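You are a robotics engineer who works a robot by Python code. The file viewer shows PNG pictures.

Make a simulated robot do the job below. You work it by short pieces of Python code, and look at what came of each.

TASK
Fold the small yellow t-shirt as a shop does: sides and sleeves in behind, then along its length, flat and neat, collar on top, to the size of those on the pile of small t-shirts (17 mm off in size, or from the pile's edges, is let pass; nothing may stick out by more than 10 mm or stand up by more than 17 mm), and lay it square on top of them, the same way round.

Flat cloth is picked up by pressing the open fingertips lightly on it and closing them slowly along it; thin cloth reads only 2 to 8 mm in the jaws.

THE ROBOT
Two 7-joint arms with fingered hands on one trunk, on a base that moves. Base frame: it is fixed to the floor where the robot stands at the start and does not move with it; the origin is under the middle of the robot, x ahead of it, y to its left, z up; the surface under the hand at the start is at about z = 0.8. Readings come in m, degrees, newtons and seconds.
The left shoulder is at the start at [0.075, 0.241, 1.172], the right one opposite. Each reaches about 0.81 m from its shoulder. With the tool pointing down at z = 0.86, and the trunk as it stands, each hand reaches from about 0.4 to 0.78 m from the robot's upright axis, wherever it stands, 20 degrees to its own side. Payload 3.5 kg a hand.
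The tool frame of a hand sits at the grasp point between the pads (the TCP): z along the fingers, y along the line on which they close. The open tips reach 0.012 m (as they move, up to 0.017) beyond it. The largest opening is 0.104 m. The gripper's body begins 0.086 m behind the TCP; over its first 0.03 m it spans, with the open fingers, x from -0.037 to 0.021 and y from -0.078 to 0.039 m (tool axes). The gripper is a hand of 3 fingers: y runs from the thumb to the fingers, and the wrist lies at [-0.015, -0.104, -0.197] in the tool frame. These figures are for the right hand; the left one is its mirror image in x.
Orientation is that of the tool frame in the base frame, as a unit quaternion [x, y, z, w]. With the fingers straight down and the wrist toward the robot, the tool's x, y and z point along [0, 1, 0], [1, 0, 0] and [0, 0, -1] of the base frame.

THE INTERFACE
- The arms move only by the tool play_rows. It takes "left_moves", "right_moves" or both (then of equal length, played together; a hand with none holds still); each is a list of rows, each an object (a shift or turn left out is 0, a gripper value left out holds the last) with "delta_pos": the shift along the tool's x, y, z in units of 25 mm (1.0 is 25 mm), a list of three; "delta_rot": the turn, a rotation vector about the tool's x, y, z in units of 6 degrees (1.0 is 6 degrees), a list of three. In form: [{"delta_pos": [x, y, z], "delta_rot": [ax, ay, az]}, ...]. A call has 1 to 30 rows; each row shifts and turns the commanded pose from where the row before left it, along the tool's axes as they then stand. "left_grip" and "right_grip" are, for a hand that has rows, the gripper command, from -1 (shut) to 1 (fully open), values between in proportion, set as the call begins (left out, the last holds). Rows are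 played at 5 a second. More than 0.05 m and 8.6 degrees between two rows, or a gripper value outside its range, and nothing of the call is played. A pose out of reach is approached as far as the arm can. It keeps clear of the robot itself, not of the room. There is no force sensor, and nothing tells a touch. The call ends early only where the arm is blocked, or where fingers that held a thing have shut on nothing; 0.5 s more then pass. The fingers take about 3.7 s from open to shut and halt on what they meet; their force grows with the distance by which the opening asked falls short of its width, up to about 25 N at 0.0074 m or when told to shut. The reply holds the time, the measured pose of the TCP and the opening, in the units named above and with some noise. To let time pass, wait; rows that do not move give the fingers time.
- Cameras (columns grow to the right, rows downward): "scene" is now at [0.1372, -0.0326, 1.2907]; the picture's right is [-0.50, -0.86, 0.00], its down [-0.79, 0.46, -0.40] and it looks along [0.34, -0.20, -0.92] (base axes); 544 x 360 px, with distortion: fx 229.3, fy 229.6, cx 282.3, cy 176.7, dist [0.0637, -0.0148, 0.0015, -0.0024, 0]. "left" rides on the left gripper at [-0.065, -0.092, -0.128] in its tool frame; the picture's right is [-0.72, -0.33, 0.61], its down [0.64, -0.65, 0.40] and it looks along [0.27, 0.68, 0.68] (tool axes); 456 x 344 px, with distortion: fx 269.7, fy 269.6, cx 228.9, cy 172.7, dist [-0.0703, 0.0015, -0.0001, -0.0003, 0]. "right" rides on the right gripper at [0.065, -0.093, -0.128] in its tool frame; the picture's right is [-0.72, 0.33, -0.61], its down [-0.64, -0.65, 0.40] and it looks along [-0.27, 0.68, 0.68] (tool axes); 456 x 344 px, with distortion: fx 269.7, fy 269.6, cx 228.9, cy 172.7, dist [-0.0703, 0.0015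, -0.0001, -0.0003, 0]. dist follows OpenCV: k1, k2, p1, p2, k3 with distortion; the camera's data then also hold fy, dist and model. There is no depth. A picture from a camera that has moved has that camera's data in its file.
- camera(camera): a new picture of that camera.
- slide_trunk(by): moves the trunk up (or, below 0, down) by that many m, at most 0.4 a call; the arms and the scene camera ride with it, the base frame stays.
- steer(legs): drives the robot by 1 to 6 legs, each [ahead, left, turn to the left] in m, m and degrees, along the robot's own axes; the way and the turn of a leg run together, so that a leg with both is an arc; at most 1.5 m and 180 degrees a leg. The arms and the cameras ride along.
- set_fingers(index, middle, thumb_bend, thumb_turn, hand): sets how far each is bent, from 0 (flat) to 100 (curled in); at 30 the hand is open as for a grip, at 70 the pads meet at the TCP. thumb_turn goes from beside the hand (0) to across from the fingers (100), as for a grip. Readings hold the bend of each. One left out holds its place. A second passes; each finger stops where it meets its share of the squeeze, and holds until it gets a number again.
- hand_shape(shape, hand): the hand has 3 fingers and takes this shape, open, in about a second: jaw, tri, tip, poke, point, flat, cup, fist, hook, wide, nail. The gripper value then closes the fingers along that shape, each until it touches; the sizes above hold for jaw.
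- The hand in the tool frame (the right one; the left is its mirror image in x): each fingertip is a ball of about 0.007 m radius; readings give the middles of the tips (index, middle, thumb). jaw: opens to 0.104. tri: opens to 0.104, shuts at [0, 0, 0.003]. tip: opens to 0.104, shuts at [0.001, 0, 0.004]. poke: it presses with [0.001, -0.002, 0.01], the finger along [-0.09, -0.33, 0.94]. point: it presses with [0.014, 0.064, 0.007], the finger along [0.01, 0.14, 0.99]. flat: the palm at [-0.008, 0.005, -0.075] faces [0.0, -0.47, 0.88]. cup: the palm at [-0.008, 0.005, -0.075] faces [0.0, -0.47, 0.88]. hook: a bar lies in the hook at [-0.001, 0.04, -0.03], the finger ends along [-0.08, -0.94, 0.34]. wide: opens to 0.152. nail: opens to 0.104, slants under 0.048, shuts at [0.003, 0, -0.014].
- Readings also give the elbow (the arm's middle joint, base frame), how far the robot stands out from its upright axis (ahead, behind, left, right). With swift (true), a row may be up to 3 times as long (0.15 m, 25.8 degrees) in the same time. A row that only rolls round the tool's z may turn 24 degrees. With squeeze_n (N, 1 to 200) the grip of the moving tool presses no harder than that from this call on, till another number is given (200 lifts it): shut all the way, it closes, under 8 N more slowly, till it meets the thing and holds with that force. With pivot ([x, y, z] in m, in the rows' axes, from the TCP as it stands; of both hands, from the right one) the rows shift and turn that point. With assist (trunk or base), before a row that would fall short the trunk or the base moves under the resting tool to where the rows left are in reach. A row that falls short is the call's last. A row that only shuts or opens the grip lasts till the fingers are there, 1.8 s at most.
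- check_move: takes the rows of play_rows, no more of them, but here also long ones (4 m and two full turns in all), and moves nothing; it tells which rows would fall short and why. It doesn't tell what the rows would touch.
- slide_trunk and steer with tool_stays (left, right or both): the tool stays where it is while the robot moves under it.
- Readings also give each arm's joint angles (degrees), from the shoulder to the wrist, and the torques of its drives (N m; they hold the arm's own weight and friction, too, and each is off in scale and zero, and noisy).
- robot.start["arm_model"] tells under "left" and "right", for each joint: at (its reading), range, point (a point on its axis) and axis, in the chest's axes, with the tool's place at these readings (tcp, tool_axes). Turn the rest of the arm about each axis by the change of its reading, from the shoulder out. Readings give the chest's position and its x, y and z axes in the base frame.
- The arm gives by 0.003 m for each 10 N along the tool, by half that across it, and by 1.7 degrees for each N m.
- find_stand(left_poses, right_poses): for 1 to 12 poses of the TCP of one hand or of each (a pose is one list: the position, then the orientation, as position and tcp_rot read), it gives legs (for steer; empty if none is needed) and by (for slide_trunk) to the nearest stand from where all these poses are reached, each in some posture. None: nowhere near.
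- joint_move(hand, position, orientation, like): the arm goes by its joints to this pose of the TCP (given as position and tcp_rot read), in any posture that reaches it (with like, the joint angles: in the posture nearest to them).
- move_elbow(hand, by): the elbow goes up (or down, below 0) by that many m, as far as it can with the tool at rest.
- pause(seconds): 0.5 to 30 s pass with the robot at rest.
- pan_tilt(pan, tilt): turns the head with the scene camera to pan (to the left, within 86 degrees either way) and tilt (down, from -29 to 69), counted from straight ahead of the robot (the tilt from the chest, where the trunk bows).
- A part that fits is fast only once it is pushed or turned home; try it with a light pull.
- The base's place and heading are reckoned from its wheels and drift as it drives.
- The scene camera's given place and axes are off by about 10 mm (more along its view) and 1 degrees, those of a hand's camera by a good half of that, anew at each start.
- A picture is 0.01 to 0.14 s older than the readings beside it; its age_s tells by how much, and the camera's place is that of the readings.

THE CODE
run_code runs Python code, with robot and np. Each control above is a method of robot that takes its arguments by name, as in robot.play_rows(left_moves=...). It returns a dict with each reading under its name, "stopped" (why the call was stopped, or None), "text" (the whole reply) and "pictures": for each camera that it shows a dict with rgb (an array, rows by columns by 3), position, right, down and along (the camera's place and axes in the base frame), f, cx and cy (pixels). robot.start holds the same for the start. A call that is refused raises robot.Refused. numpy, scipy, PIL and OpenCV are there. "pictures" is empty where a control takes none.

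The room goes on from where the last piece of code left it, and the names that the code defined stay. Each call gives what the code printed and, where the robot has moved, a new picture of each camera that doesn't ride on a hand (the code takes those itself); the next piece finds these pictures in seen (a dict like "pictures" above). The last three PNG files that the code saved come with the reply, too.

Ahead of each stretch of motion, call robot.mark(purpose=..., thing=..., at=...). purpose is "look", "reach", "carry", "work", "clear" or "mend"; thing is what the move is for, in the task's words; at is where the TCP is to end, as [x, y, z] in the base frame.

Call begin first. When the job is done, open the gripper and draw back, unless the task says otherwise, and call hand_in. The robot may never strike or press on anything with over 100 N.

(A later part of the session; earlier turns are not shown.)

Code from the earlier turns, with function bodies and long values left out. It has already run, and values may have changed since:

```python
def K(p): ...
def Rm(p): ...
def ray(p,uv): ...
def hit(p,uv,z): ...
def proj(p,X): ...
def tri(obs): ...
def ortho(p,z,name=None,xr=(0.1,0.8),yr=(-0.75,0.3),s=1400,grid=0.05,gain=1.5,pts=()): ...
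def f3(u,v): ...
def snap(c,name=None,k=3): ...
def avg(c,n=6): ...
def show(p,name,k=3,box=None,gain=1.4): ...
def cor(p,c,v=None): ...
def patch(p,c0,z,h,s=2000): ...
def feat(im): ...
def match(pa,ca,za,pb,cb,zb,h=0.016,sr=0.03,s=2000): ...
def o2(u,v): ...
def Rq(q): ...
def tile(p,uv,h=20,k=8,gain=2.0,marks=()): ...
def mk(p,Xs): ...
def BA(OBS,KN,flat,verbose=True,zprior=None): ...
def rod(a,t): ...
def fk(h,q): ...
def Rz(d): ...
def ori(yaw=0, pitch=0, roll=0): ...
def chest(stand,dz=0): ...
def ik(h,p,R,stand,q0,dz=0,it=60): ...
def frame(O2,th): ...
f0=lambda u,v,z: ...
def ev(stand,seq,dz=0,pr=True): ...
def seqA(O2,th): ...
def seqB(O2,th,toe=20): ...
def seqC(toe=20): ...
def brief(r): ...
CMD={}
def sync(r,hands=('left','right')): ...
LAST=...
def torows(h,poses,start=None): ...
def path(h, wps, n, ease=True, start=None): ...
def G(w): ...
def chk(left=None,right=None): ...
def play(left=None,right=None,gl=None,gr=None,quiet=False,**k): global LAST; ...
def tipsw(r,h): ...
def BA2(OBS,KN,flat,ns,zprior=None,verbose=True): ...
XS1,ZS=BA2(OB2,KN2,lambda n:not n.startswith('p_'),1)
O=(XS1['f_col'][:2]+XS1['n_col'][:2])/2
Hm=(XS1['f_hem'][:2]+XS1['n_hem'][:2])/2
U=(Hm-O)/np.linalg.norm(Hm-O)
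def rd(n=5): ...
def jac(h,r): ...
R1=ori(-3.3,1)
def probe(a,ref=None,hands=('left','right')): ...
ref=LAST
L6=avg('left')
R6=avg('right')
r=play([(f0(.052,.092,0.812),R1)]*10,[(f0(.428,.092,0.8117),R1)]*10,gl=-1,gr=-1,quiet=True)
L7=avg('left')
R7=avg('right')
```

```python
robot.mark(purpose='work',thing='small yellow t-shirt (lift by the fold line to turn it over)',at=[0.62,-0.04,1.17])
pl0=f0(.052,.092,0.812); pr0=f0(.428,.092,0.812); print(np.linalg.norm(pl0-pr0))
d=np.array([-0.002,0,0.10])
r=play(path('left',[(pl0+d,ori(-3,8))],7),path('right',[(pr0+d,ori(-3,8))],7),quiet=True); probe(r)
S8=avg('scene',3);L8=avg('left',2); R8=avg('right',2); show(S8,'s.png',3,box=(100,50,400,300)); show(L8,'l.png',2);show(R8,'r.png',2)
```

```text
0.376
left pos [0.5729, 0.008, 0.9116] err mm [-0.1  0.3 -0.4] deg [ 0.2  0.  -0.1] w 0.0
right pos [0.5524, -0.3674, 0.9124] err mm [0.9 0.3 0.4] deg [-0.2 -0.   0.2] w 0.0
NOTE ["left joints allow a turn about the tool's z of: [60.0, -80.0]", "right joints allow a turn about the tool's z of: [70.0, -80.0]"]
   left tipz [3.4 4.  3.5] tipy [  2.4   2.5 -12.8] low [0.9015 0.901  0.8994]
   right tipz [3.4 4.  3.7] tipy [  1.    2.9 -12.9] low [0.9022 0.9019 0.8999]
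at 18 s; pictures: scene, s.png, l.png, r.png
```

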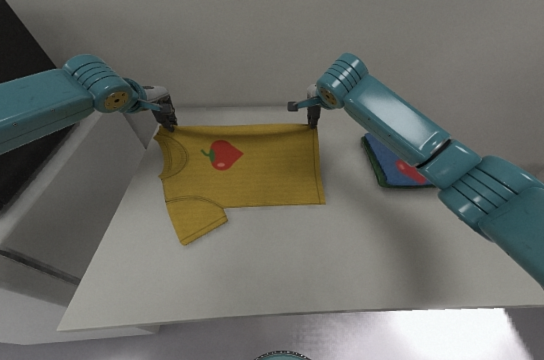

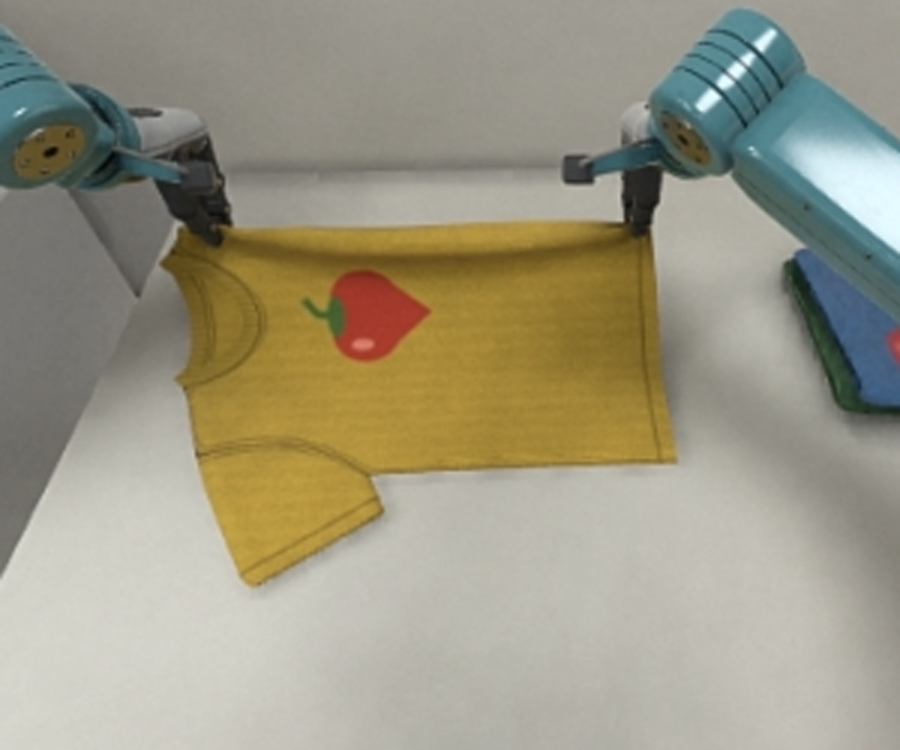

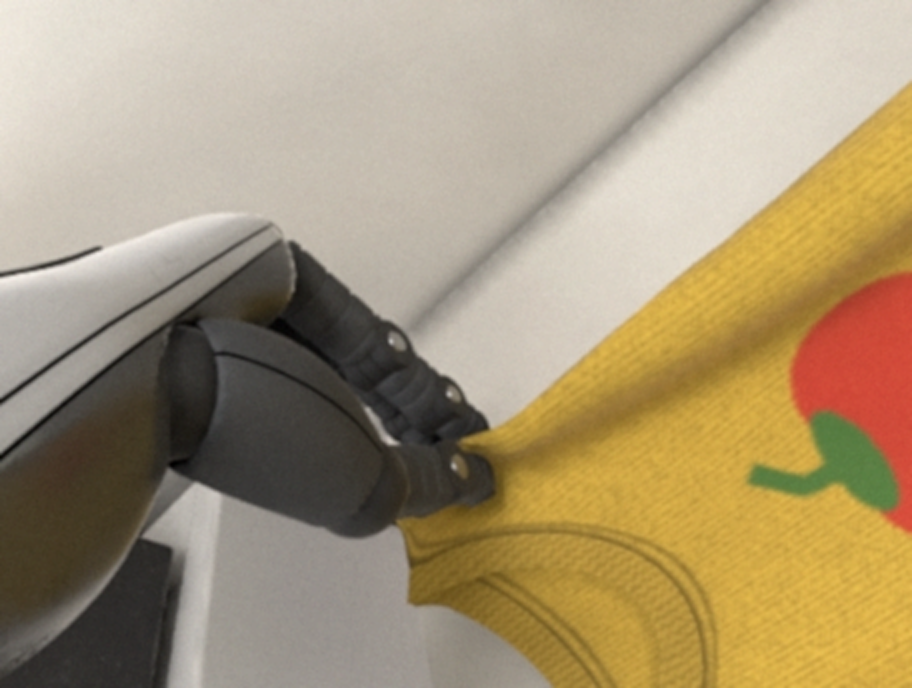

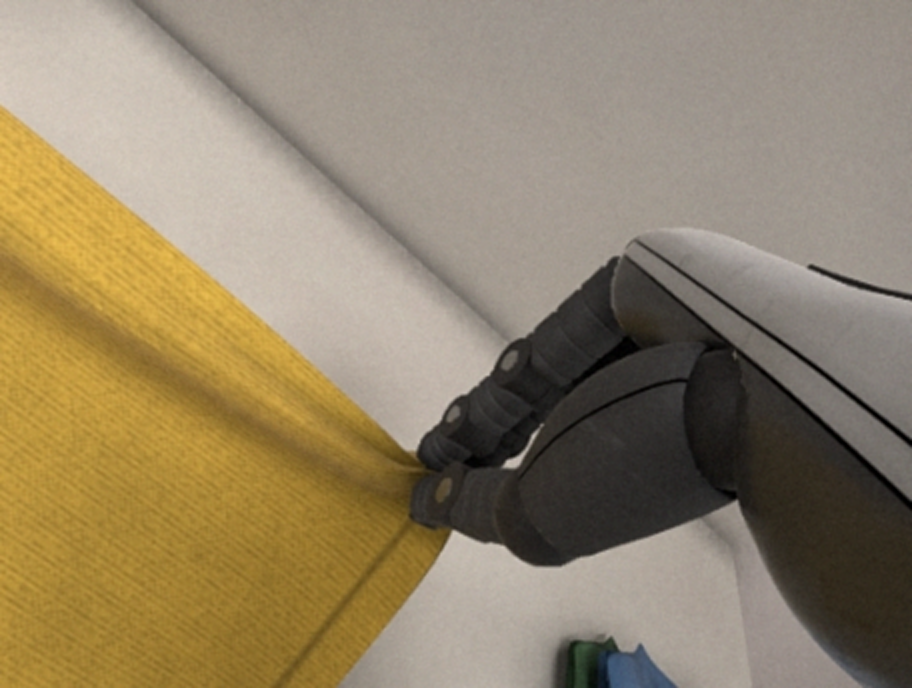

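```python
YL,YR=-0.035,-0.413
r=play(path('left',[([0.59,-0.005,1.05],ori(-2,18)),([0.635,YL,1.168],ori(0,32))],14),path('right',[([0.58,-0.382,1.05],ori(-2,18)),([0.635,YR,1.168],ori(0,32))],14),quiet=True); probe(r)
S8=avg('scene',3);L8=avg('left',2); R8=avg('right',2); show(S8,'s.png',3); show(L8,'l.png',2);show(R8,'r.png',2)
```

```text
left pos [0.6353, -0.0344, 1.1683] err mm [0.3 0.6 0.3] deg [-0.1 -0.1  0.1] w 0.0
right pos [0.6355, -0.4126, 1.1683] err mm [0.5 0.4 0.3] deg [-0. -0. -0.] w 0.0
NOTE ["left joints allow a turn about the tool's z of: [60.0, -70.0]", "right joints allow a turn about the tool's z of: [70.0, -60.0]"]
   left tipz [3.4 4.  2.6] tipy [  2.4   2.5 -12.1] low [1.1597 1.1592 1.1527]
   right tipz [4.1 4.2 3.8] tipy [  1.9   4.2 -11.4] low [1.1588 1.16   1.152 ]
at 22 s; pictures: scene, s.png, l.png, r.png
```

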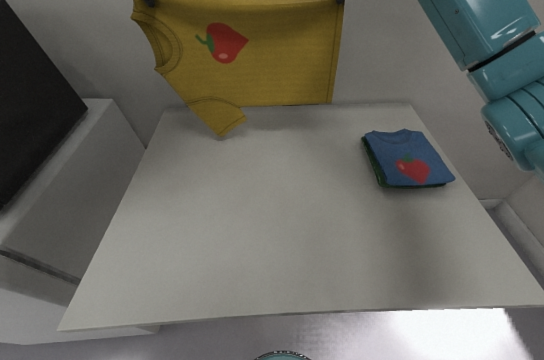

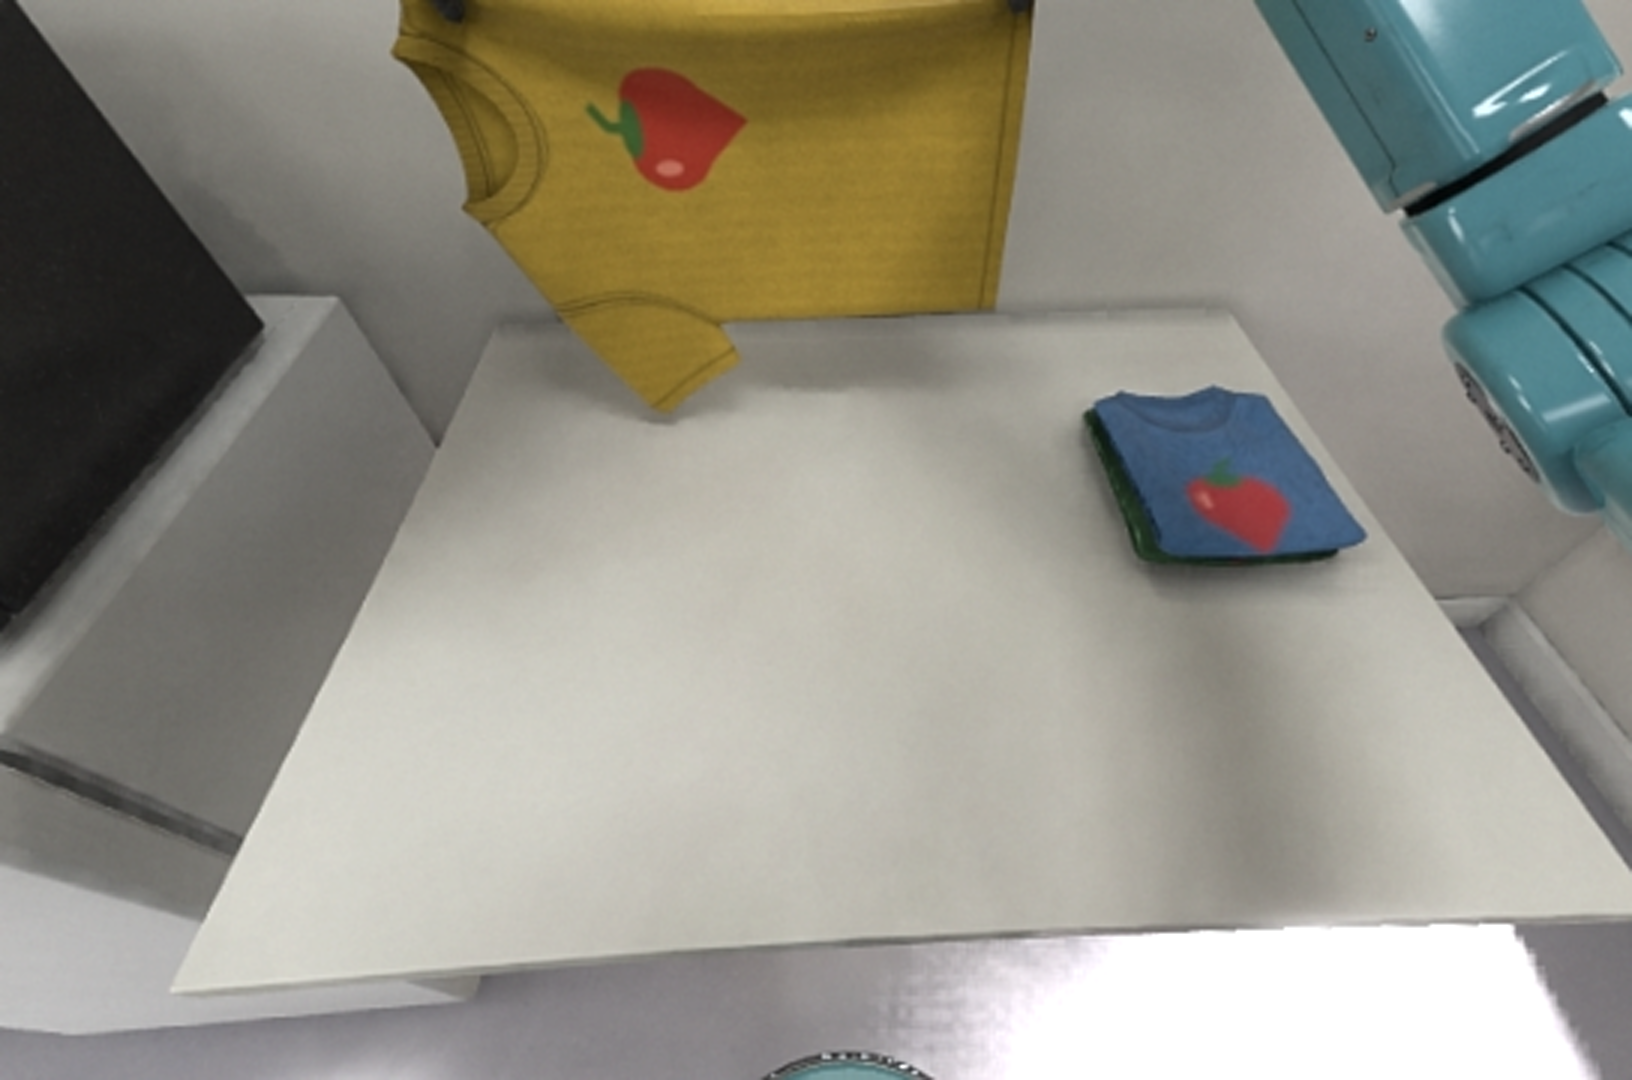

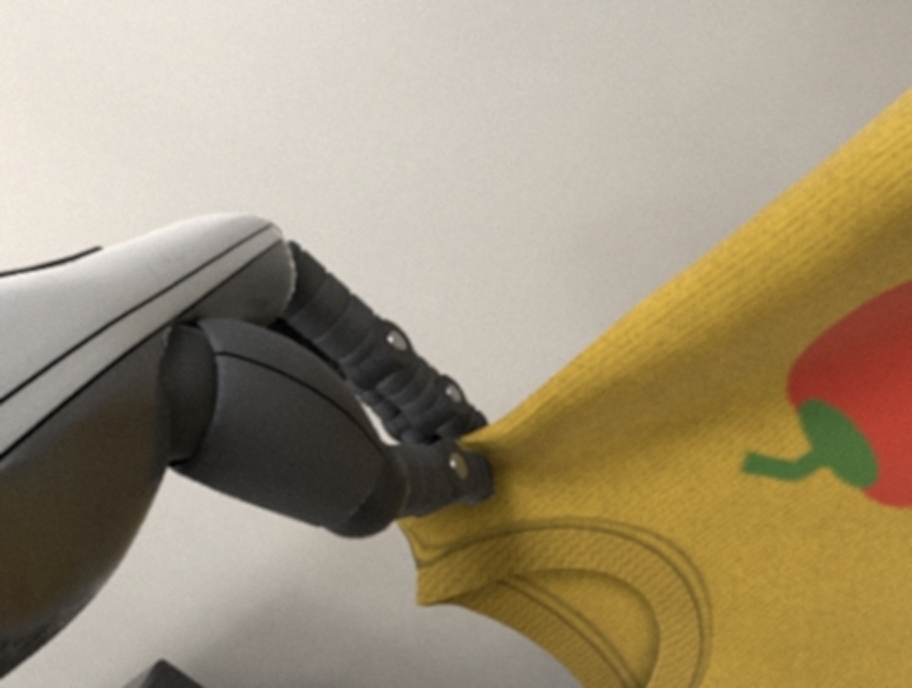

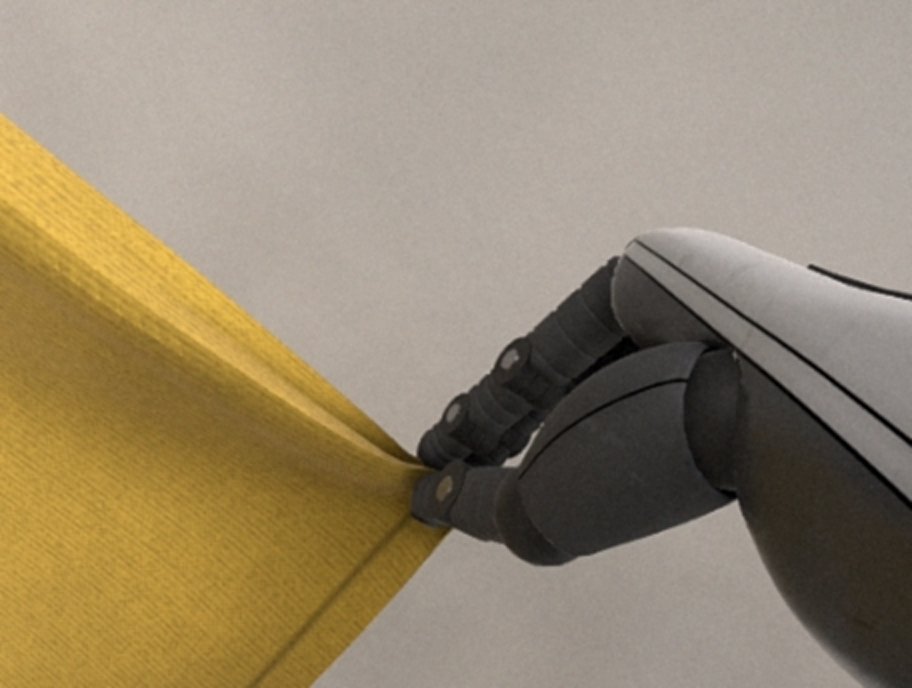

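```python
C8=cor(S8,'scene')
def hitx(p,uv,x):
    o,d=ray(p,uv); return o+d*(x-o[0])/d[0]
for n,uv in dict(tip=(667,412),lo=(742,358),pit=(722,323),hem=(995,310),colF=(391,52),colN=(462,208),btip=(747,121)).items():
    print(n,[np.round(hitx(C8,f3(*uv),x),3).tolist() for x in(0.62,0.635,0.65)])
show(S8,'s.png',8,box=(170,80,280,160))
```

```text
tip [[0.62, -0.103, 0.82], [0.635, -0.1, 0.808], [0.65, -0.096, 0.795]]
lo [[0.62, -0.188, 0.882], [0.635, -0.187, 0.871], [0.65, -0.186, 0.861]]
pit [[0.62, -0.174, 0.923], [0.635, -0.173, 0.913], [0.65, -0.171, 0.903]]
hem [[0.62, -0.437, 0.92], [0.635, -0.442, 0.91], [0.65, -0.447, 0.9]]
colF [[0.62, 0.01, 1.136], [0.635, 0.016, 1.132], [0.65, 0.022, 1.127]]
colN [[0.62, 0.009, 1.035], [0.635, 0.016, 1.028], [0.65, 0.022, 1.021]]
btip [[0.62, -0.218, 1.092], [0.635, -0.217, 1.086], [0.65, -0.217, 1.081]]
at 22 s; pictures: s.png
```

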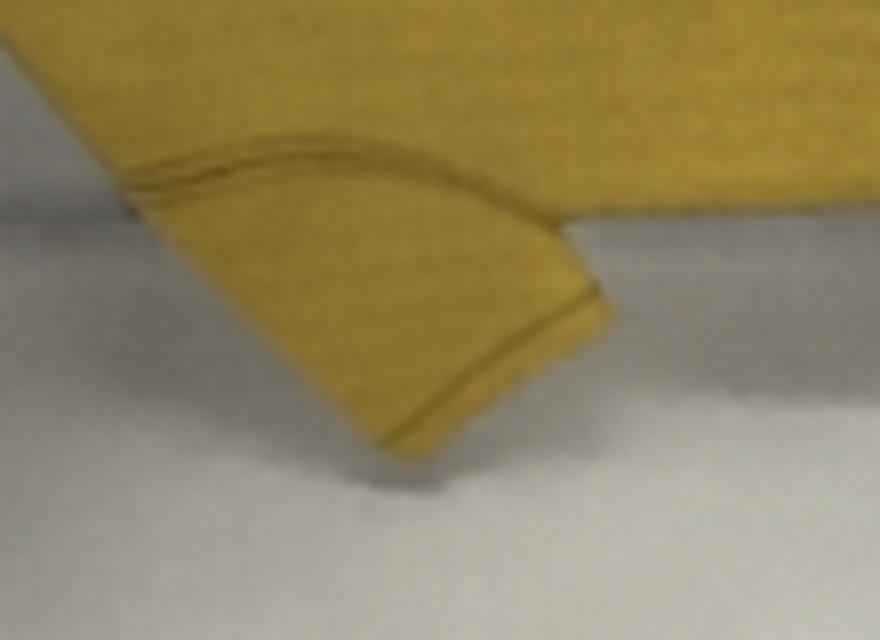

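```python
robot.mark(purpose='work',thing='small yellow t-shirt (lay it face down, first side folded behind)',at=[0.285,-0.035,0.824])
def both(wps,n,**k):
    return play(path('left',[([x,YL,z],ori(0,pt)) for x,z,pt in wps],n),path('right',[([x,YR,z],ori(0,pt)) for x,z,pt in wps],n),quiet=True,**k)
r=both([(0.59,1.148,31),(0.54,1.108,30),(0.47,1.035,28)],12)
S8=avg('scene',3); show(S8,'s.png',3)
```

```text
left pos [0.4692, -0.035, 1.035] err mm [-0.8  0.   0. ] deg [-0.2  0.3  0. ] w 0.0
right pos [0.4698, -0.4128, 1.0349] err mm [-0.2  0.2 -0.1] deg [ 0.   0.  -0.2] w 0.0
NOTE ["left joints allow a turn about the tool's z of: [230.0, -100.0]", "right joints allow a turn about the tool's z of: [50.0, -220.0]"]
at 26 s; pictures: scene, s.png
```

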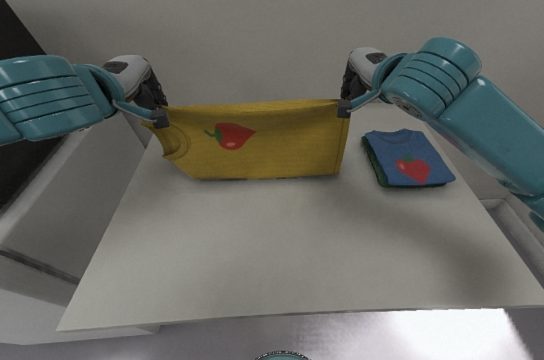

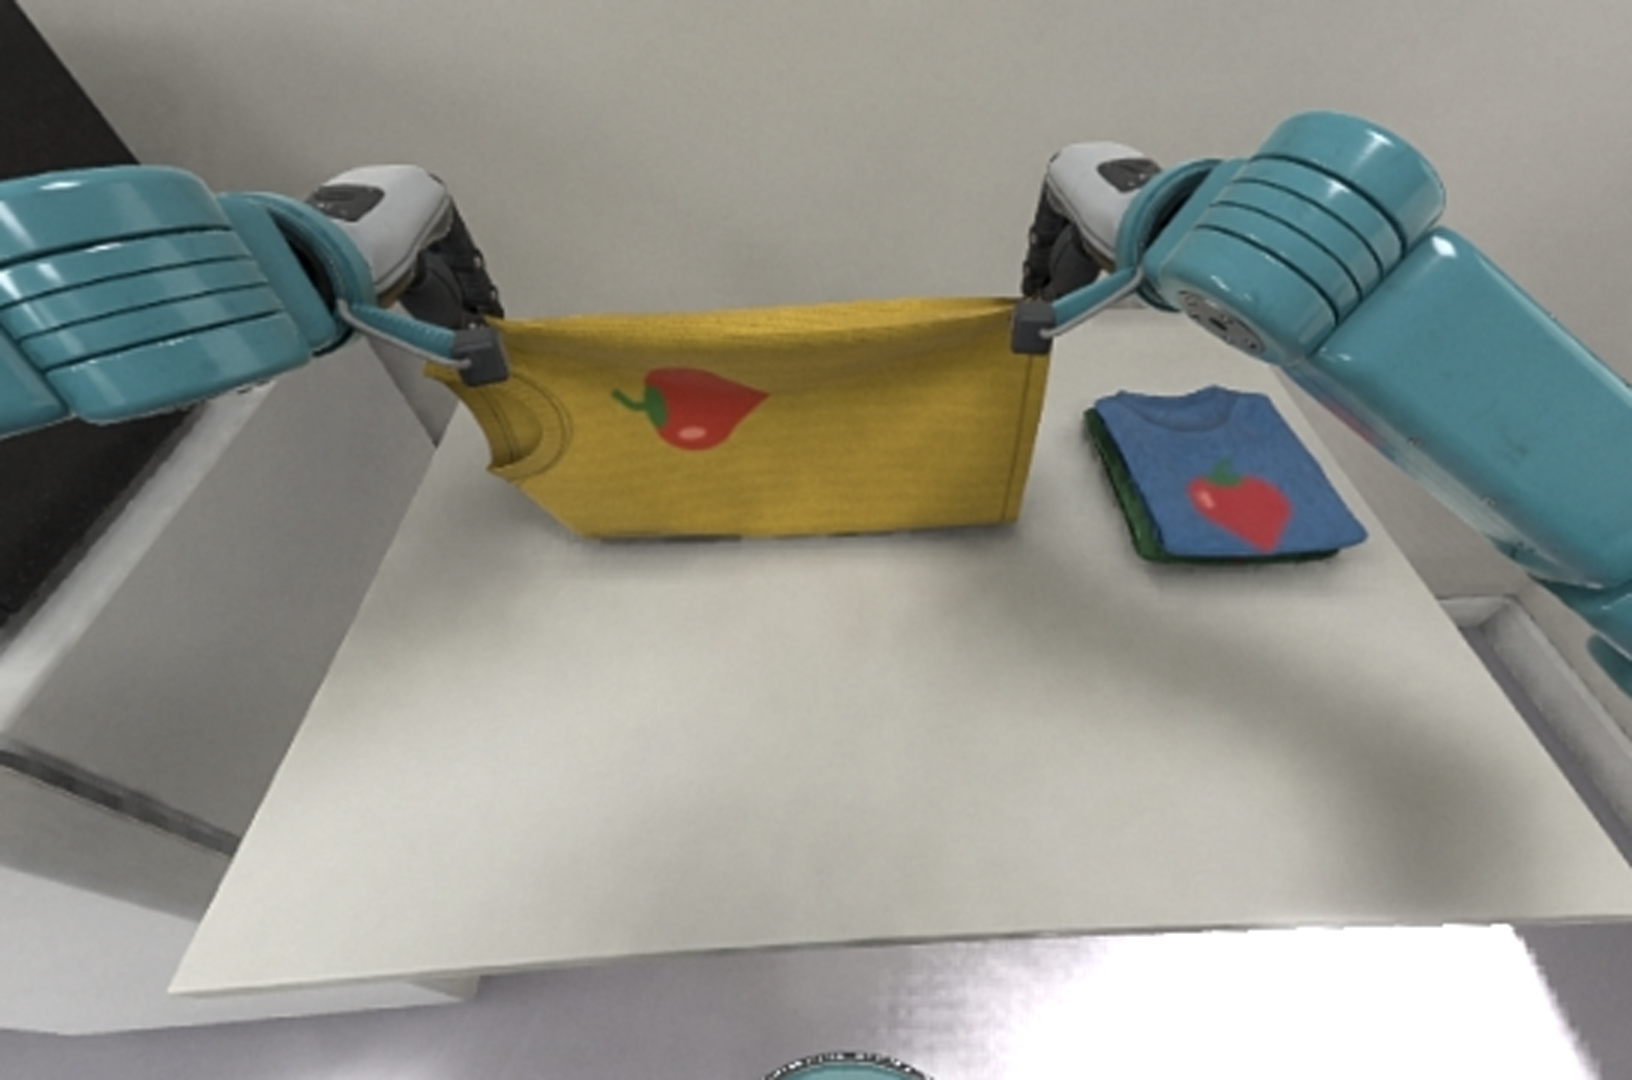

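```python
r=both([(0.40,0.955,27),(0.335,0.878,26),(0.29,0.828,25)],16); brief(r)
S9=avg('scene',4); L9=avg('left',2); R9=avg('right',2)
ortho(cor(S9,'scene'),0.805,'o.png',xr=(0.15,0.75),yr=(-0.55,0.15),s=1700,grid=0.05); show(L9,'l.png',2);show(R9,'r.png',2)
```

```text
left pos [0.2895, -0.0347, 0.8281] err mm [-0.5  0.3  0.1] deg [-0.1  0.  -0.1] w 0.0
right pos [0.2906, -0.4129, 0.8282] err mm [0.6 0.1 0.2] deg [ 0.1  0.1 -0.1] w 0.0
NOTE ["left joints allow a turn about the tool's z of: [90.0, -40.0]", "right joints allow a turn about the tool's z of: [90.0, -310.0]"]
t 29.7 stopped None base [-0.1274, -0.2208, -1.0] chest [-0.0717, -0.219, 1.1749]
  left [0.2895, -0.0347, 0.8281] [0.691, 0.69, 0.152, 0.154] w 0.0 q [56.6, 55.1, -101.3, 137.1, -23.4, -85.5, 99.7] elb [0.096, 0.25, 1.036]
     tips [[-0.007, 0.0024, 0.0034], [0.008, 0.0025, 0.004], [0.0, -0.0121, 0.0026]] bend [70.0, 71.0, 68.0, 100.0] tq [3.72, 2.67, 5.99, 4.15, -0.7, -0.17, 0.15]
  right [0.2906, -0.4129, 0.8282] [0.691, 0.69, 0.153, 0.152] w 0.0 q [18.9, 51.3, -57.9, 136.3, -25.2, -72.3, 76.2] elb [-0.007, -0.681, 0.97]
     tips [[0.0066, 0.0019, 0.0041], [-0.0086, 0.0042, 0.0042], [0.0011, -0.0127, 0.0036]] bend [70.0, 71.0, 68.0, 100.0] tq [5.58, 4.98, 2.76, 3.93, -0.7, 0.14, -0.04]
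at 30 s; pictures: scene, o.png, l.png, r.png
```

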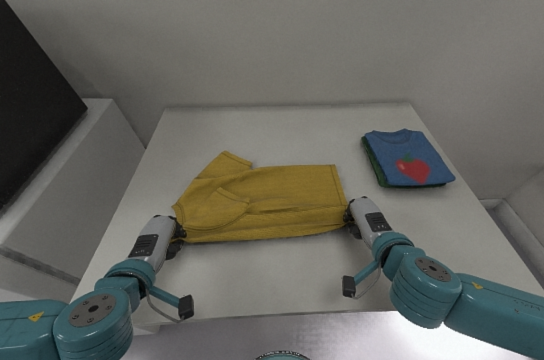

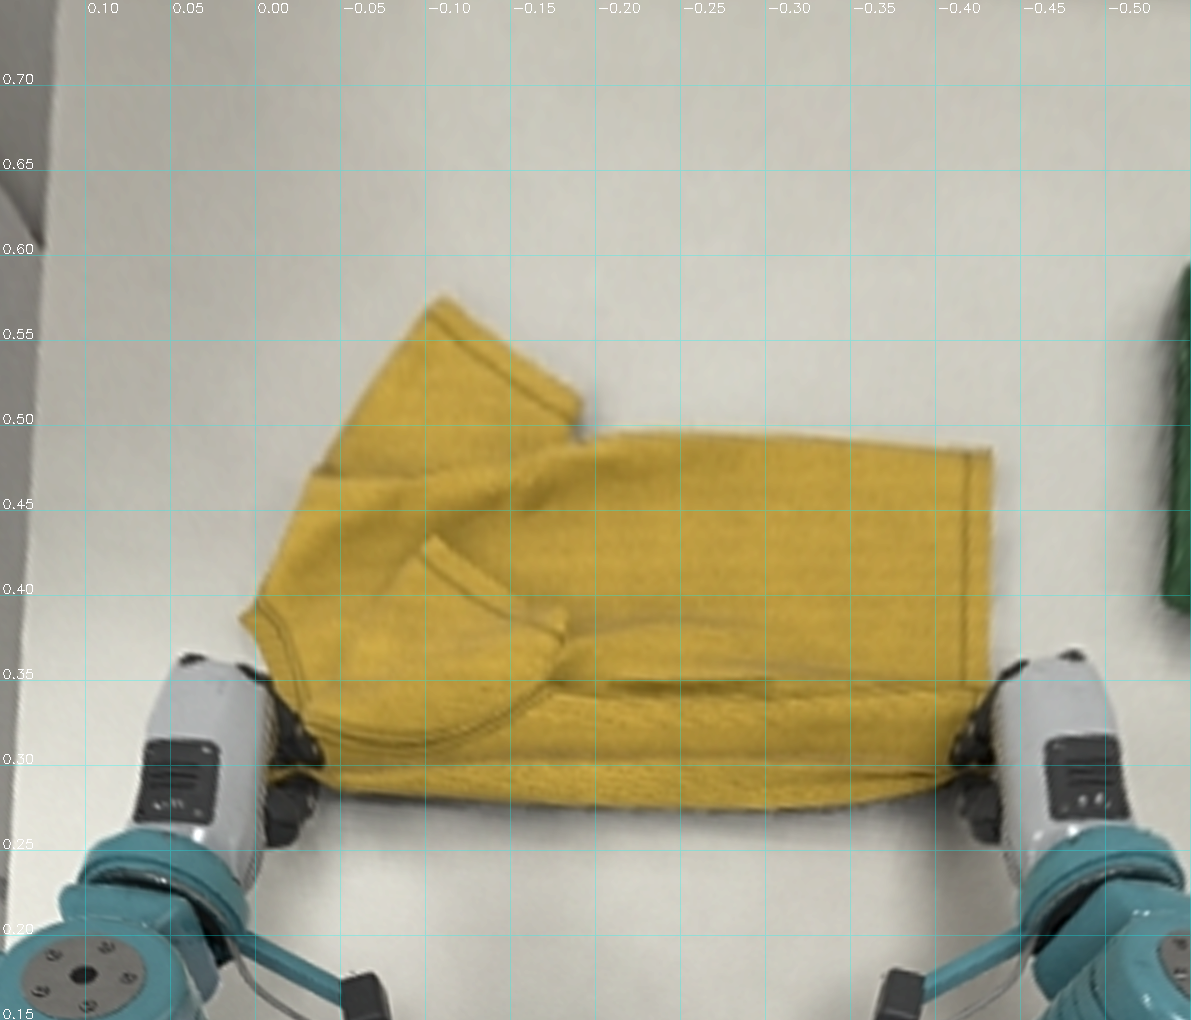

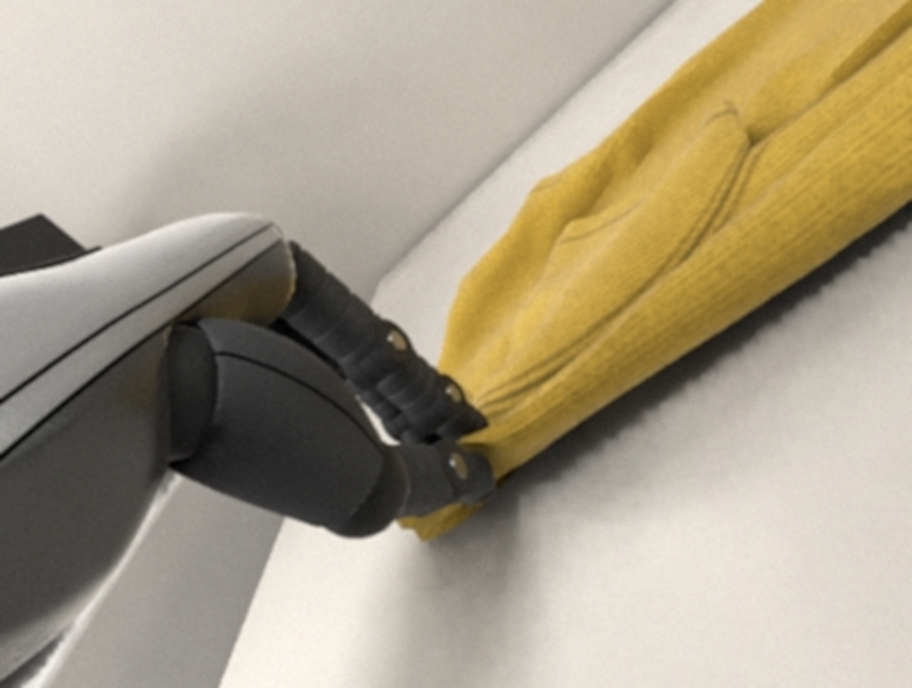

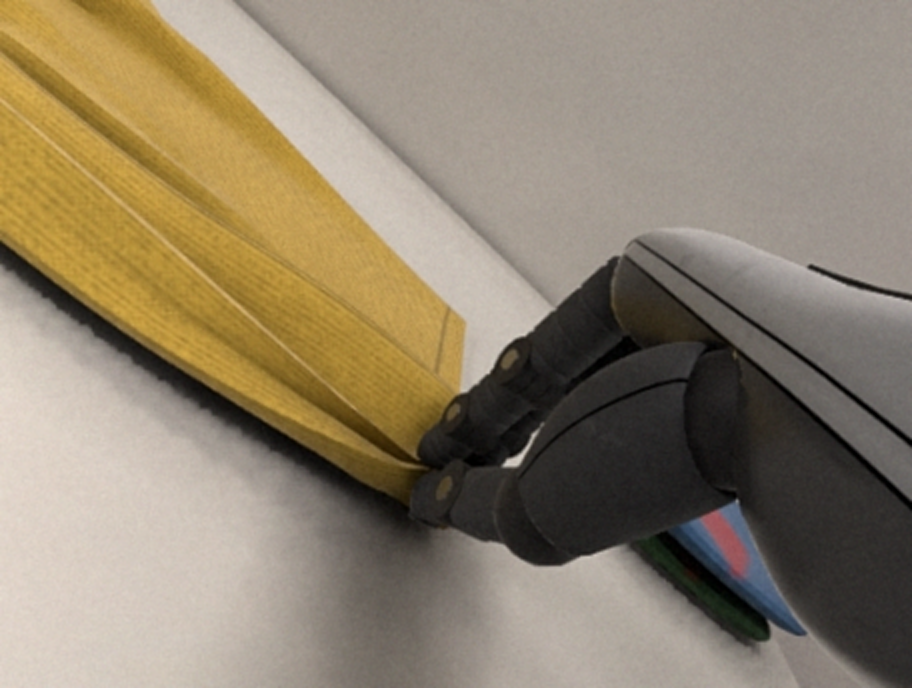

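```python
S9=avg('scene',10)
show(S9,'s.png',8,box=(160,140,370,255),gain=1.7)
```

```text
at 30 s; pictures: s.png
```

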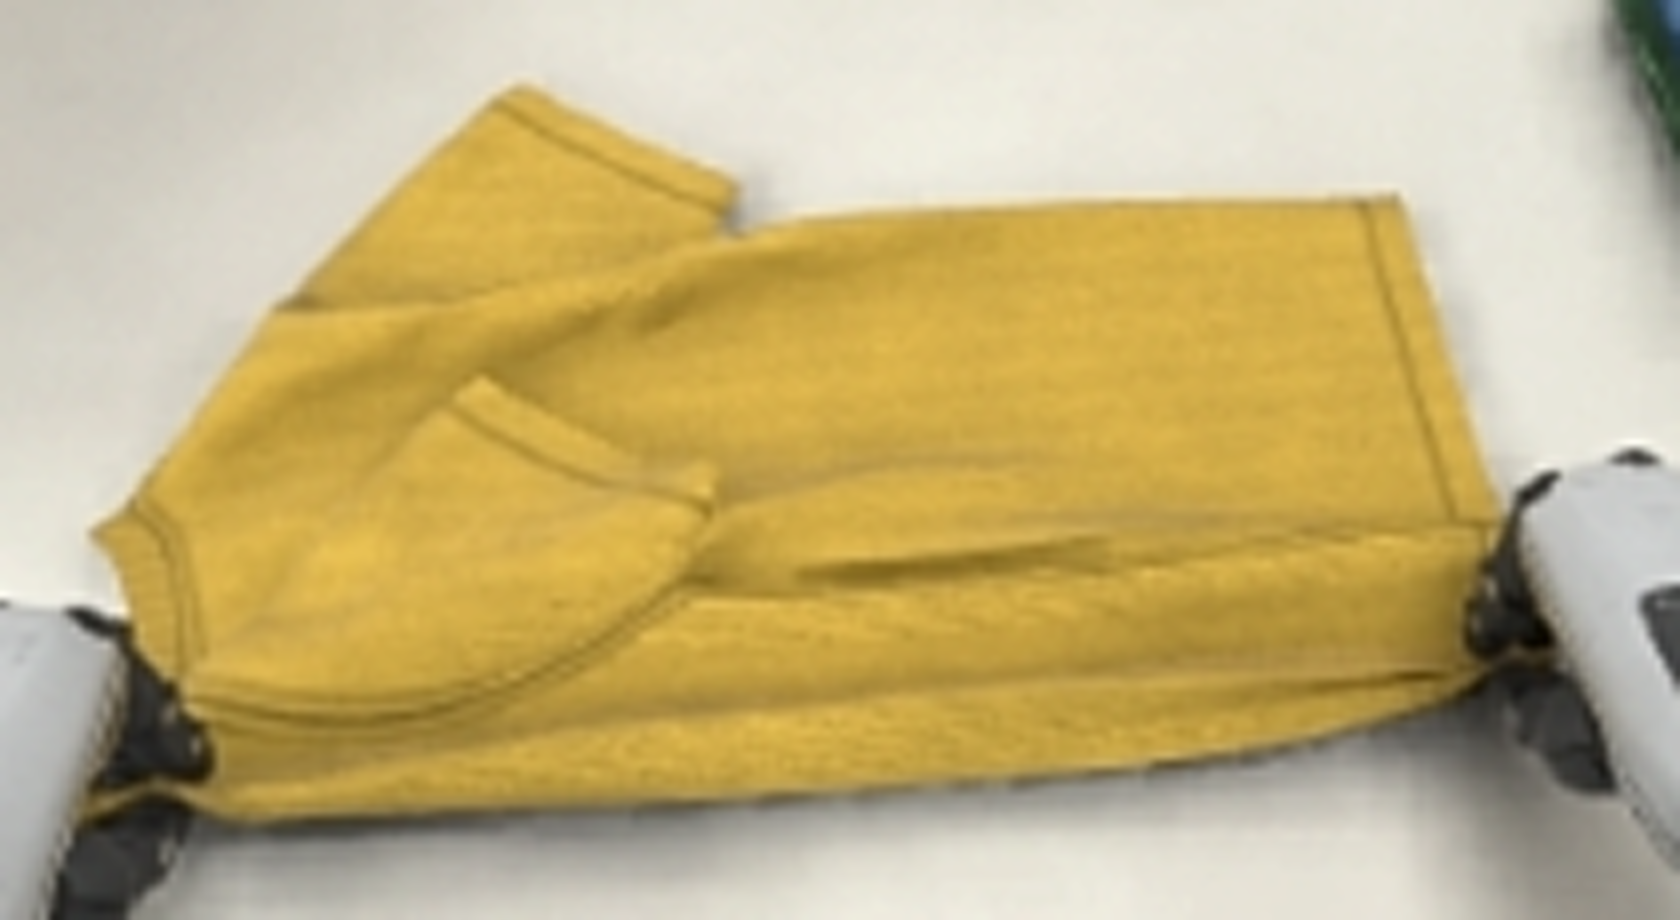

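```python
w=[(0.265,0.828,20),(0.24,0.826,15),(0.225,0.83,12),(0.22,0.88,5)]
chk([([x,YL,z],ori(0,pt)) for x,z,pt in w],[([x,YR,z],ori(0,pt)) for x,z,pt in w]);
```

```text
left hand would fall short: row 2, 3, 4 (row 2: joint 4 at its end (1 is at the shoulder); short by 0.006 m and 1.0 degrees; the last pose is in reach with the trunk moved by 0.1 m; with assist the robot looks for a place from which the rows are in reach)
right hand would fall short: row 3, 4 (row 3: joint 4 at its end (1 is at the shoulder); short by 0.017 m and 3.0 degrees; the last pose is in reach with the trunk moved by 0.1 m; with assist the robot looks for a place from which the rows are in reach)
left fingertips at the last pose, as now bent (base frame): [[0.222, -0.042, 0.876], [0.222, -0.027, 0.876], [0.208, -0.035, 0.876]]
right fingertips at the last pose, as now bent (base frame): [[0.223, -0.405, 0.876], [0.225, -0.42, 0.876], [0.208, -0.411, 0.875]]
at 30 s; pictures: scene
```

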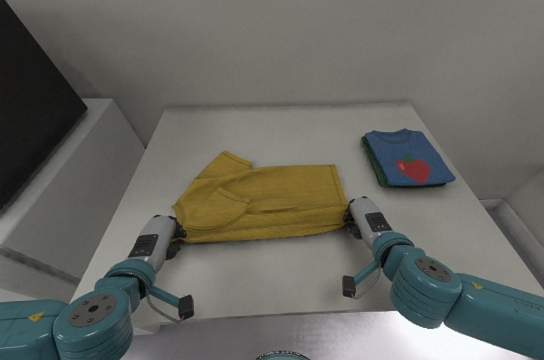

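```python
robot.mark(purpose='work',thing='small yellow t-shirt (draw it taut)',at=[0.23,-0.035,0.828])
r=robot.steer(legs=[[-0.06,0,0]]); LAST=r; brief(r); sync(r)
S10=avg('scene',8); L10=avg('left',2); R10=avg('right',2)
ortho(cor(S10,'scene'),0.805,'o.png',xr=(0.12,0.65),yr=(-0.55,0.15),s=1900,grid=0.05,gain=1.7); show(L10,'l.png',2);show(R10,'r.png',2)
```

```text
t 30.9 stopped None base [-0.1858, -0.2138, -0.7] chest [-0.1326, -0.2182, 1.175]
  left [0.229, -0.034, 0.8286] [0.691, 0.69, 0.152, 0.154] w 0.0 q [56.6, 55.0, -101.3, 137.1, -23.3, -85.5, 99.7] elb [0.036, 0.251, 1.036]
     tips [[-0.007, 0.0024, 0.0034], [0.008, 0.0025, 0.004], [0.0, -0.0121, 0.0026]] bend [70.0, 71.0, 68.0, 100.0] tq [3.5, 2.48, 5.87, 3.63, -0.84, -0.13, 0.19]
  right [0.2295, -0.4118, 0.8283] [0.691, 0.69, 0.153, 0.152] w 0.0 q [18.9, 51.3, -57.9, 136.4, -25.2, -72.4, 76.2] elb [-0.068, -0.68, 0.97]
     tips [[0.0066, 0.0019, 0.0041], [-0.0086, 0.0042, 0.0042], [0.0011, -0.0127, 0.0036]] bend [70.0, 71.0, 68.0, 100.0] tq [5.42, 5.16, 2.6, 4.07, -0.79, 0.17, 0.01]
at 31 s; pictures: scene, o.png, l.png, r.png
```

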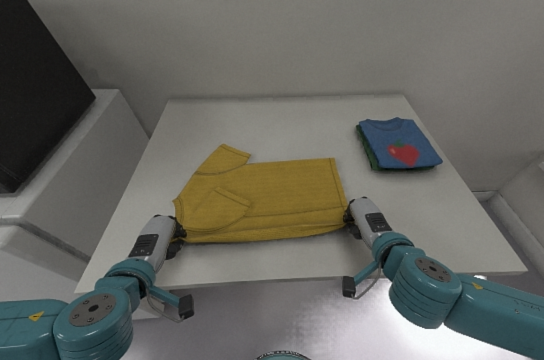

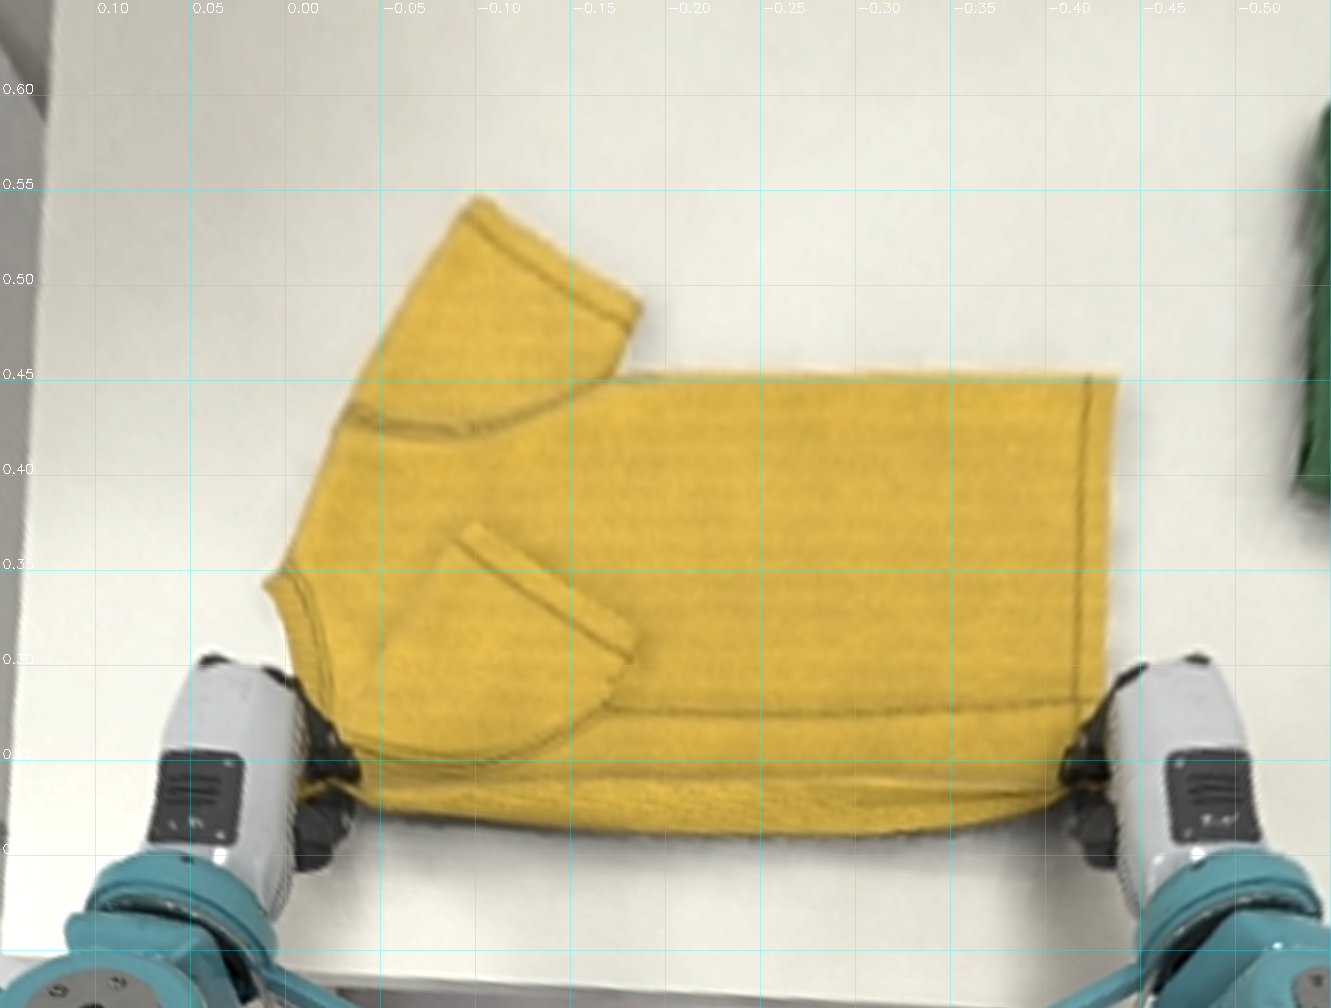

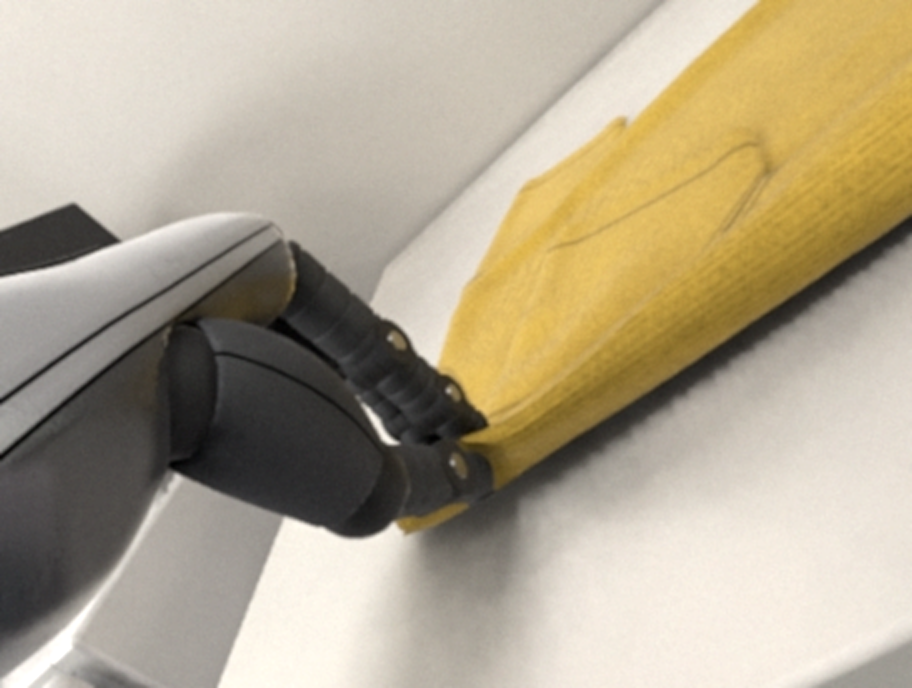

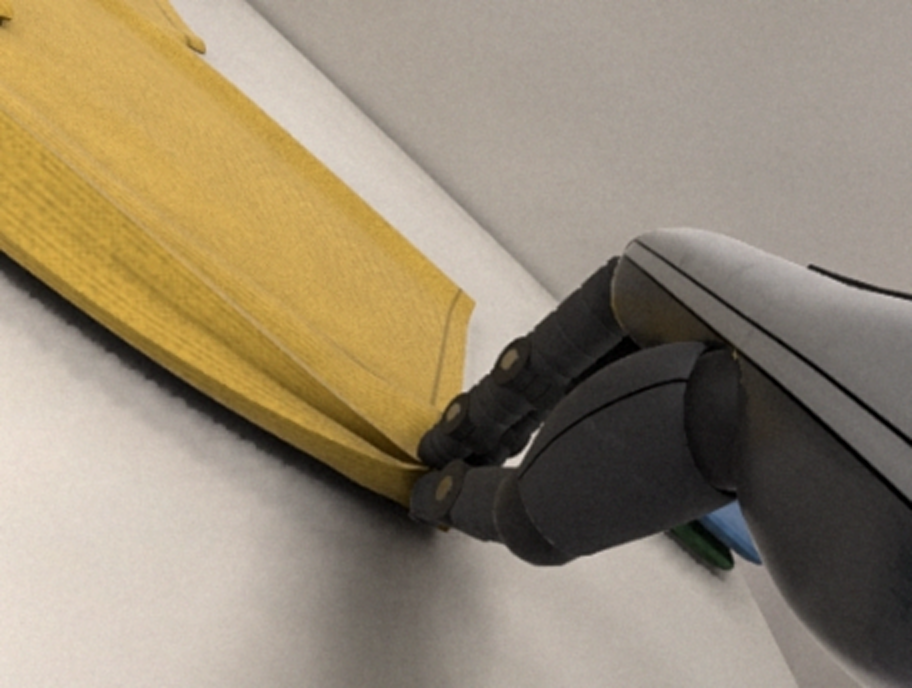

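```python
YL,YR=-0.034,-0.412
lp=[([0.229-0.003*i,YL,0.8285],ori(0,25-1.2*i)) for i in range(1,7)]
rp=[([0.229-0.003*i,YR,0.8285],ori(0,25-1.2*i)) for i in range(1,7)]
lp+=path('left',[([0.207,YL+0.008,0.84],ori(0,14)),([0.225,YL+0.012,0.90],ori(0,8))],7,start=(np.array(lp[-1][0]),lp[-1][1]))
rp+=path('right',[([0.207,YR-0.008,0.84],ori(0,14)),([0.225,YR-0.012,0.90],ori(0,8))],7,start=(np.array(rp[-1][0]),rp[-1][1]))
c=chk(lp,rp)
if 'every row is in reach' in c['text']:
    robot.mark(purpose='clear',thing='small yellow t-shirt (first fold)',at=[0.225,YL+0.012,0.90])
    r=play(lp,rp,gl=G(0.034),gr=G(0.034),quiet=True); probe(r)
    S11=avg('scene',8); L11=avg('left',2); R11=avg('right',2)
    ortho(cor(S11,'scene'),0.805,'o.png',xr=(0.12,0.65),yr=(-0.55,0.15),s=1900,grid=0.05,gain=1.7); show(L11,'l.png',2);show(R11,'r.png',2)
```

```text
left hand would fall short: row 9, 10, 11, 12 (row 9: joint 4 at its end (1 is at the shoulder); short by 0.009 m and 1.0 degrees; the last pose is in reach with the trunk moved by 0.05 m; with assist the robot looks for a place from which the rows are in reach)
right hand would fall short: row 10, 11 (row 10: joint 4 at its end (1 is at the shoulder); short by 0.015 m and 1.0 degrees; the last pose is in reach with the trunk moved by 0.05 m; with assist the robot looks for a place from which the rows are in reach)
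left fingertips at the last pose, as now bent (base frame): [[0.228, -0.029, 0.896], [0.228, -0.014, 0.896], [0.214, -0.022, 0.895]]
right fingertips at the last pose, as now bent (base frame): [[0.228, -0.417, 0.896], [0.23, -0.432, 0.897], [0.213, -0.423, 0.894]]
at 31 s; pictures: scene
```

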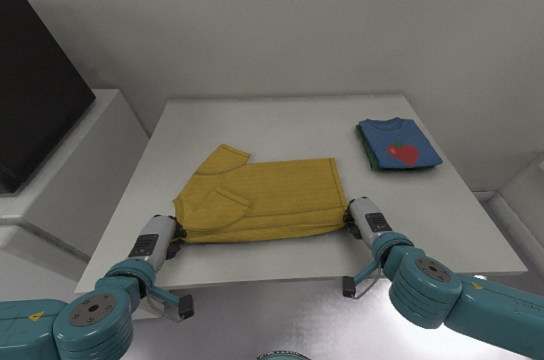

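```python
lp=[([0.229-0.003*i,YL,0.8285],ori(0,25-1.6*i)) for i in range(1,7)]
rp=[([0.229-0.003*i,YR,0.8285],ori(0,25-1.6*i)) for i in range(1,7)]
lp+=path('left',[([0.209,YL+0.008,0.84],ori(0,7)),([0.222,YL+0.010,0.862],ori(0,2)),([0.26,YL+0.010,0.91],ori(0,0))],8,start=(np.array(lp[-1][0]),lp[-1][1]))
rp+=path('right',[([0.209,YR-0.008,0.84],ori(0,7)),([0.222,YR-0.010,0.862],ori(0,2)),([0.26,YR-0.010,0.91],ori(0,0))],8,start=(np.array(rp[-1][0]),rp[-1][1]))
c=chk(lp,rp)
if 'every row is in reach' in c['text']:
    robot.mark(purpose='clear',thing='small yellow t-shirt (first fold)',at=[0.26,YL+0.01,0.91])
    r=play(lp,rp,gl=G(0.034),gr=G(0.034),quiet=True); probe(r)
    S11=avg('scene',8); L11=avg('left',2); R11=avg('right',2)
    ortho(cor(S11,'scene'),0.805,'o.png',xr=(0.12,0.65),yr=(-0.55,0.15),s=1900,grid=0.05,gain=1.7); show(L11,'l.png',2);show(R11,'r.png',2)
```

```text
every row is in reach
left fingertips at the last pose, as now bent (base frame): [[0.262, -0.031, 0.906], [0.262, -0.016, 0.906], [0.248, -0.024, 0.907]]
right fingertips at the last pose, as now bent (base frame): [[0.262, -0.415, 0.906], [0.264, -0.43, 0.906], [0.247, -0.421, 0.906]]
left pos [0.2603, -0.0247, 0.9098] err mm [ 0.3 -0.7 -0.2] deg [ 0.1 -0.2 -0.2] w 0.0348
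right pos [0.26, -0.4219, 0.9095] err mm [ 0.   0.1 -0.5] deg [ 0.1 -0.1  0.2] w 0.0348
NOTE ["left joints allow a turn about the tool's z of: [240.0, -90.0]", "right joints allow a turn about the tool's z of: [90.0, -240.0]"]
   left tipz [3.5 3.8 4. ] tipy [ 24.4  24.  -25.1] low [0.8994 0.8991 0.8987]
   right tipz [4.3 4.2 3.2] tipy [ 24.1  24.8 -25.1] low [0.8982 0.8983 0.8993]
at 34 s; pictures: scene, o.png, l.png, r.png
```

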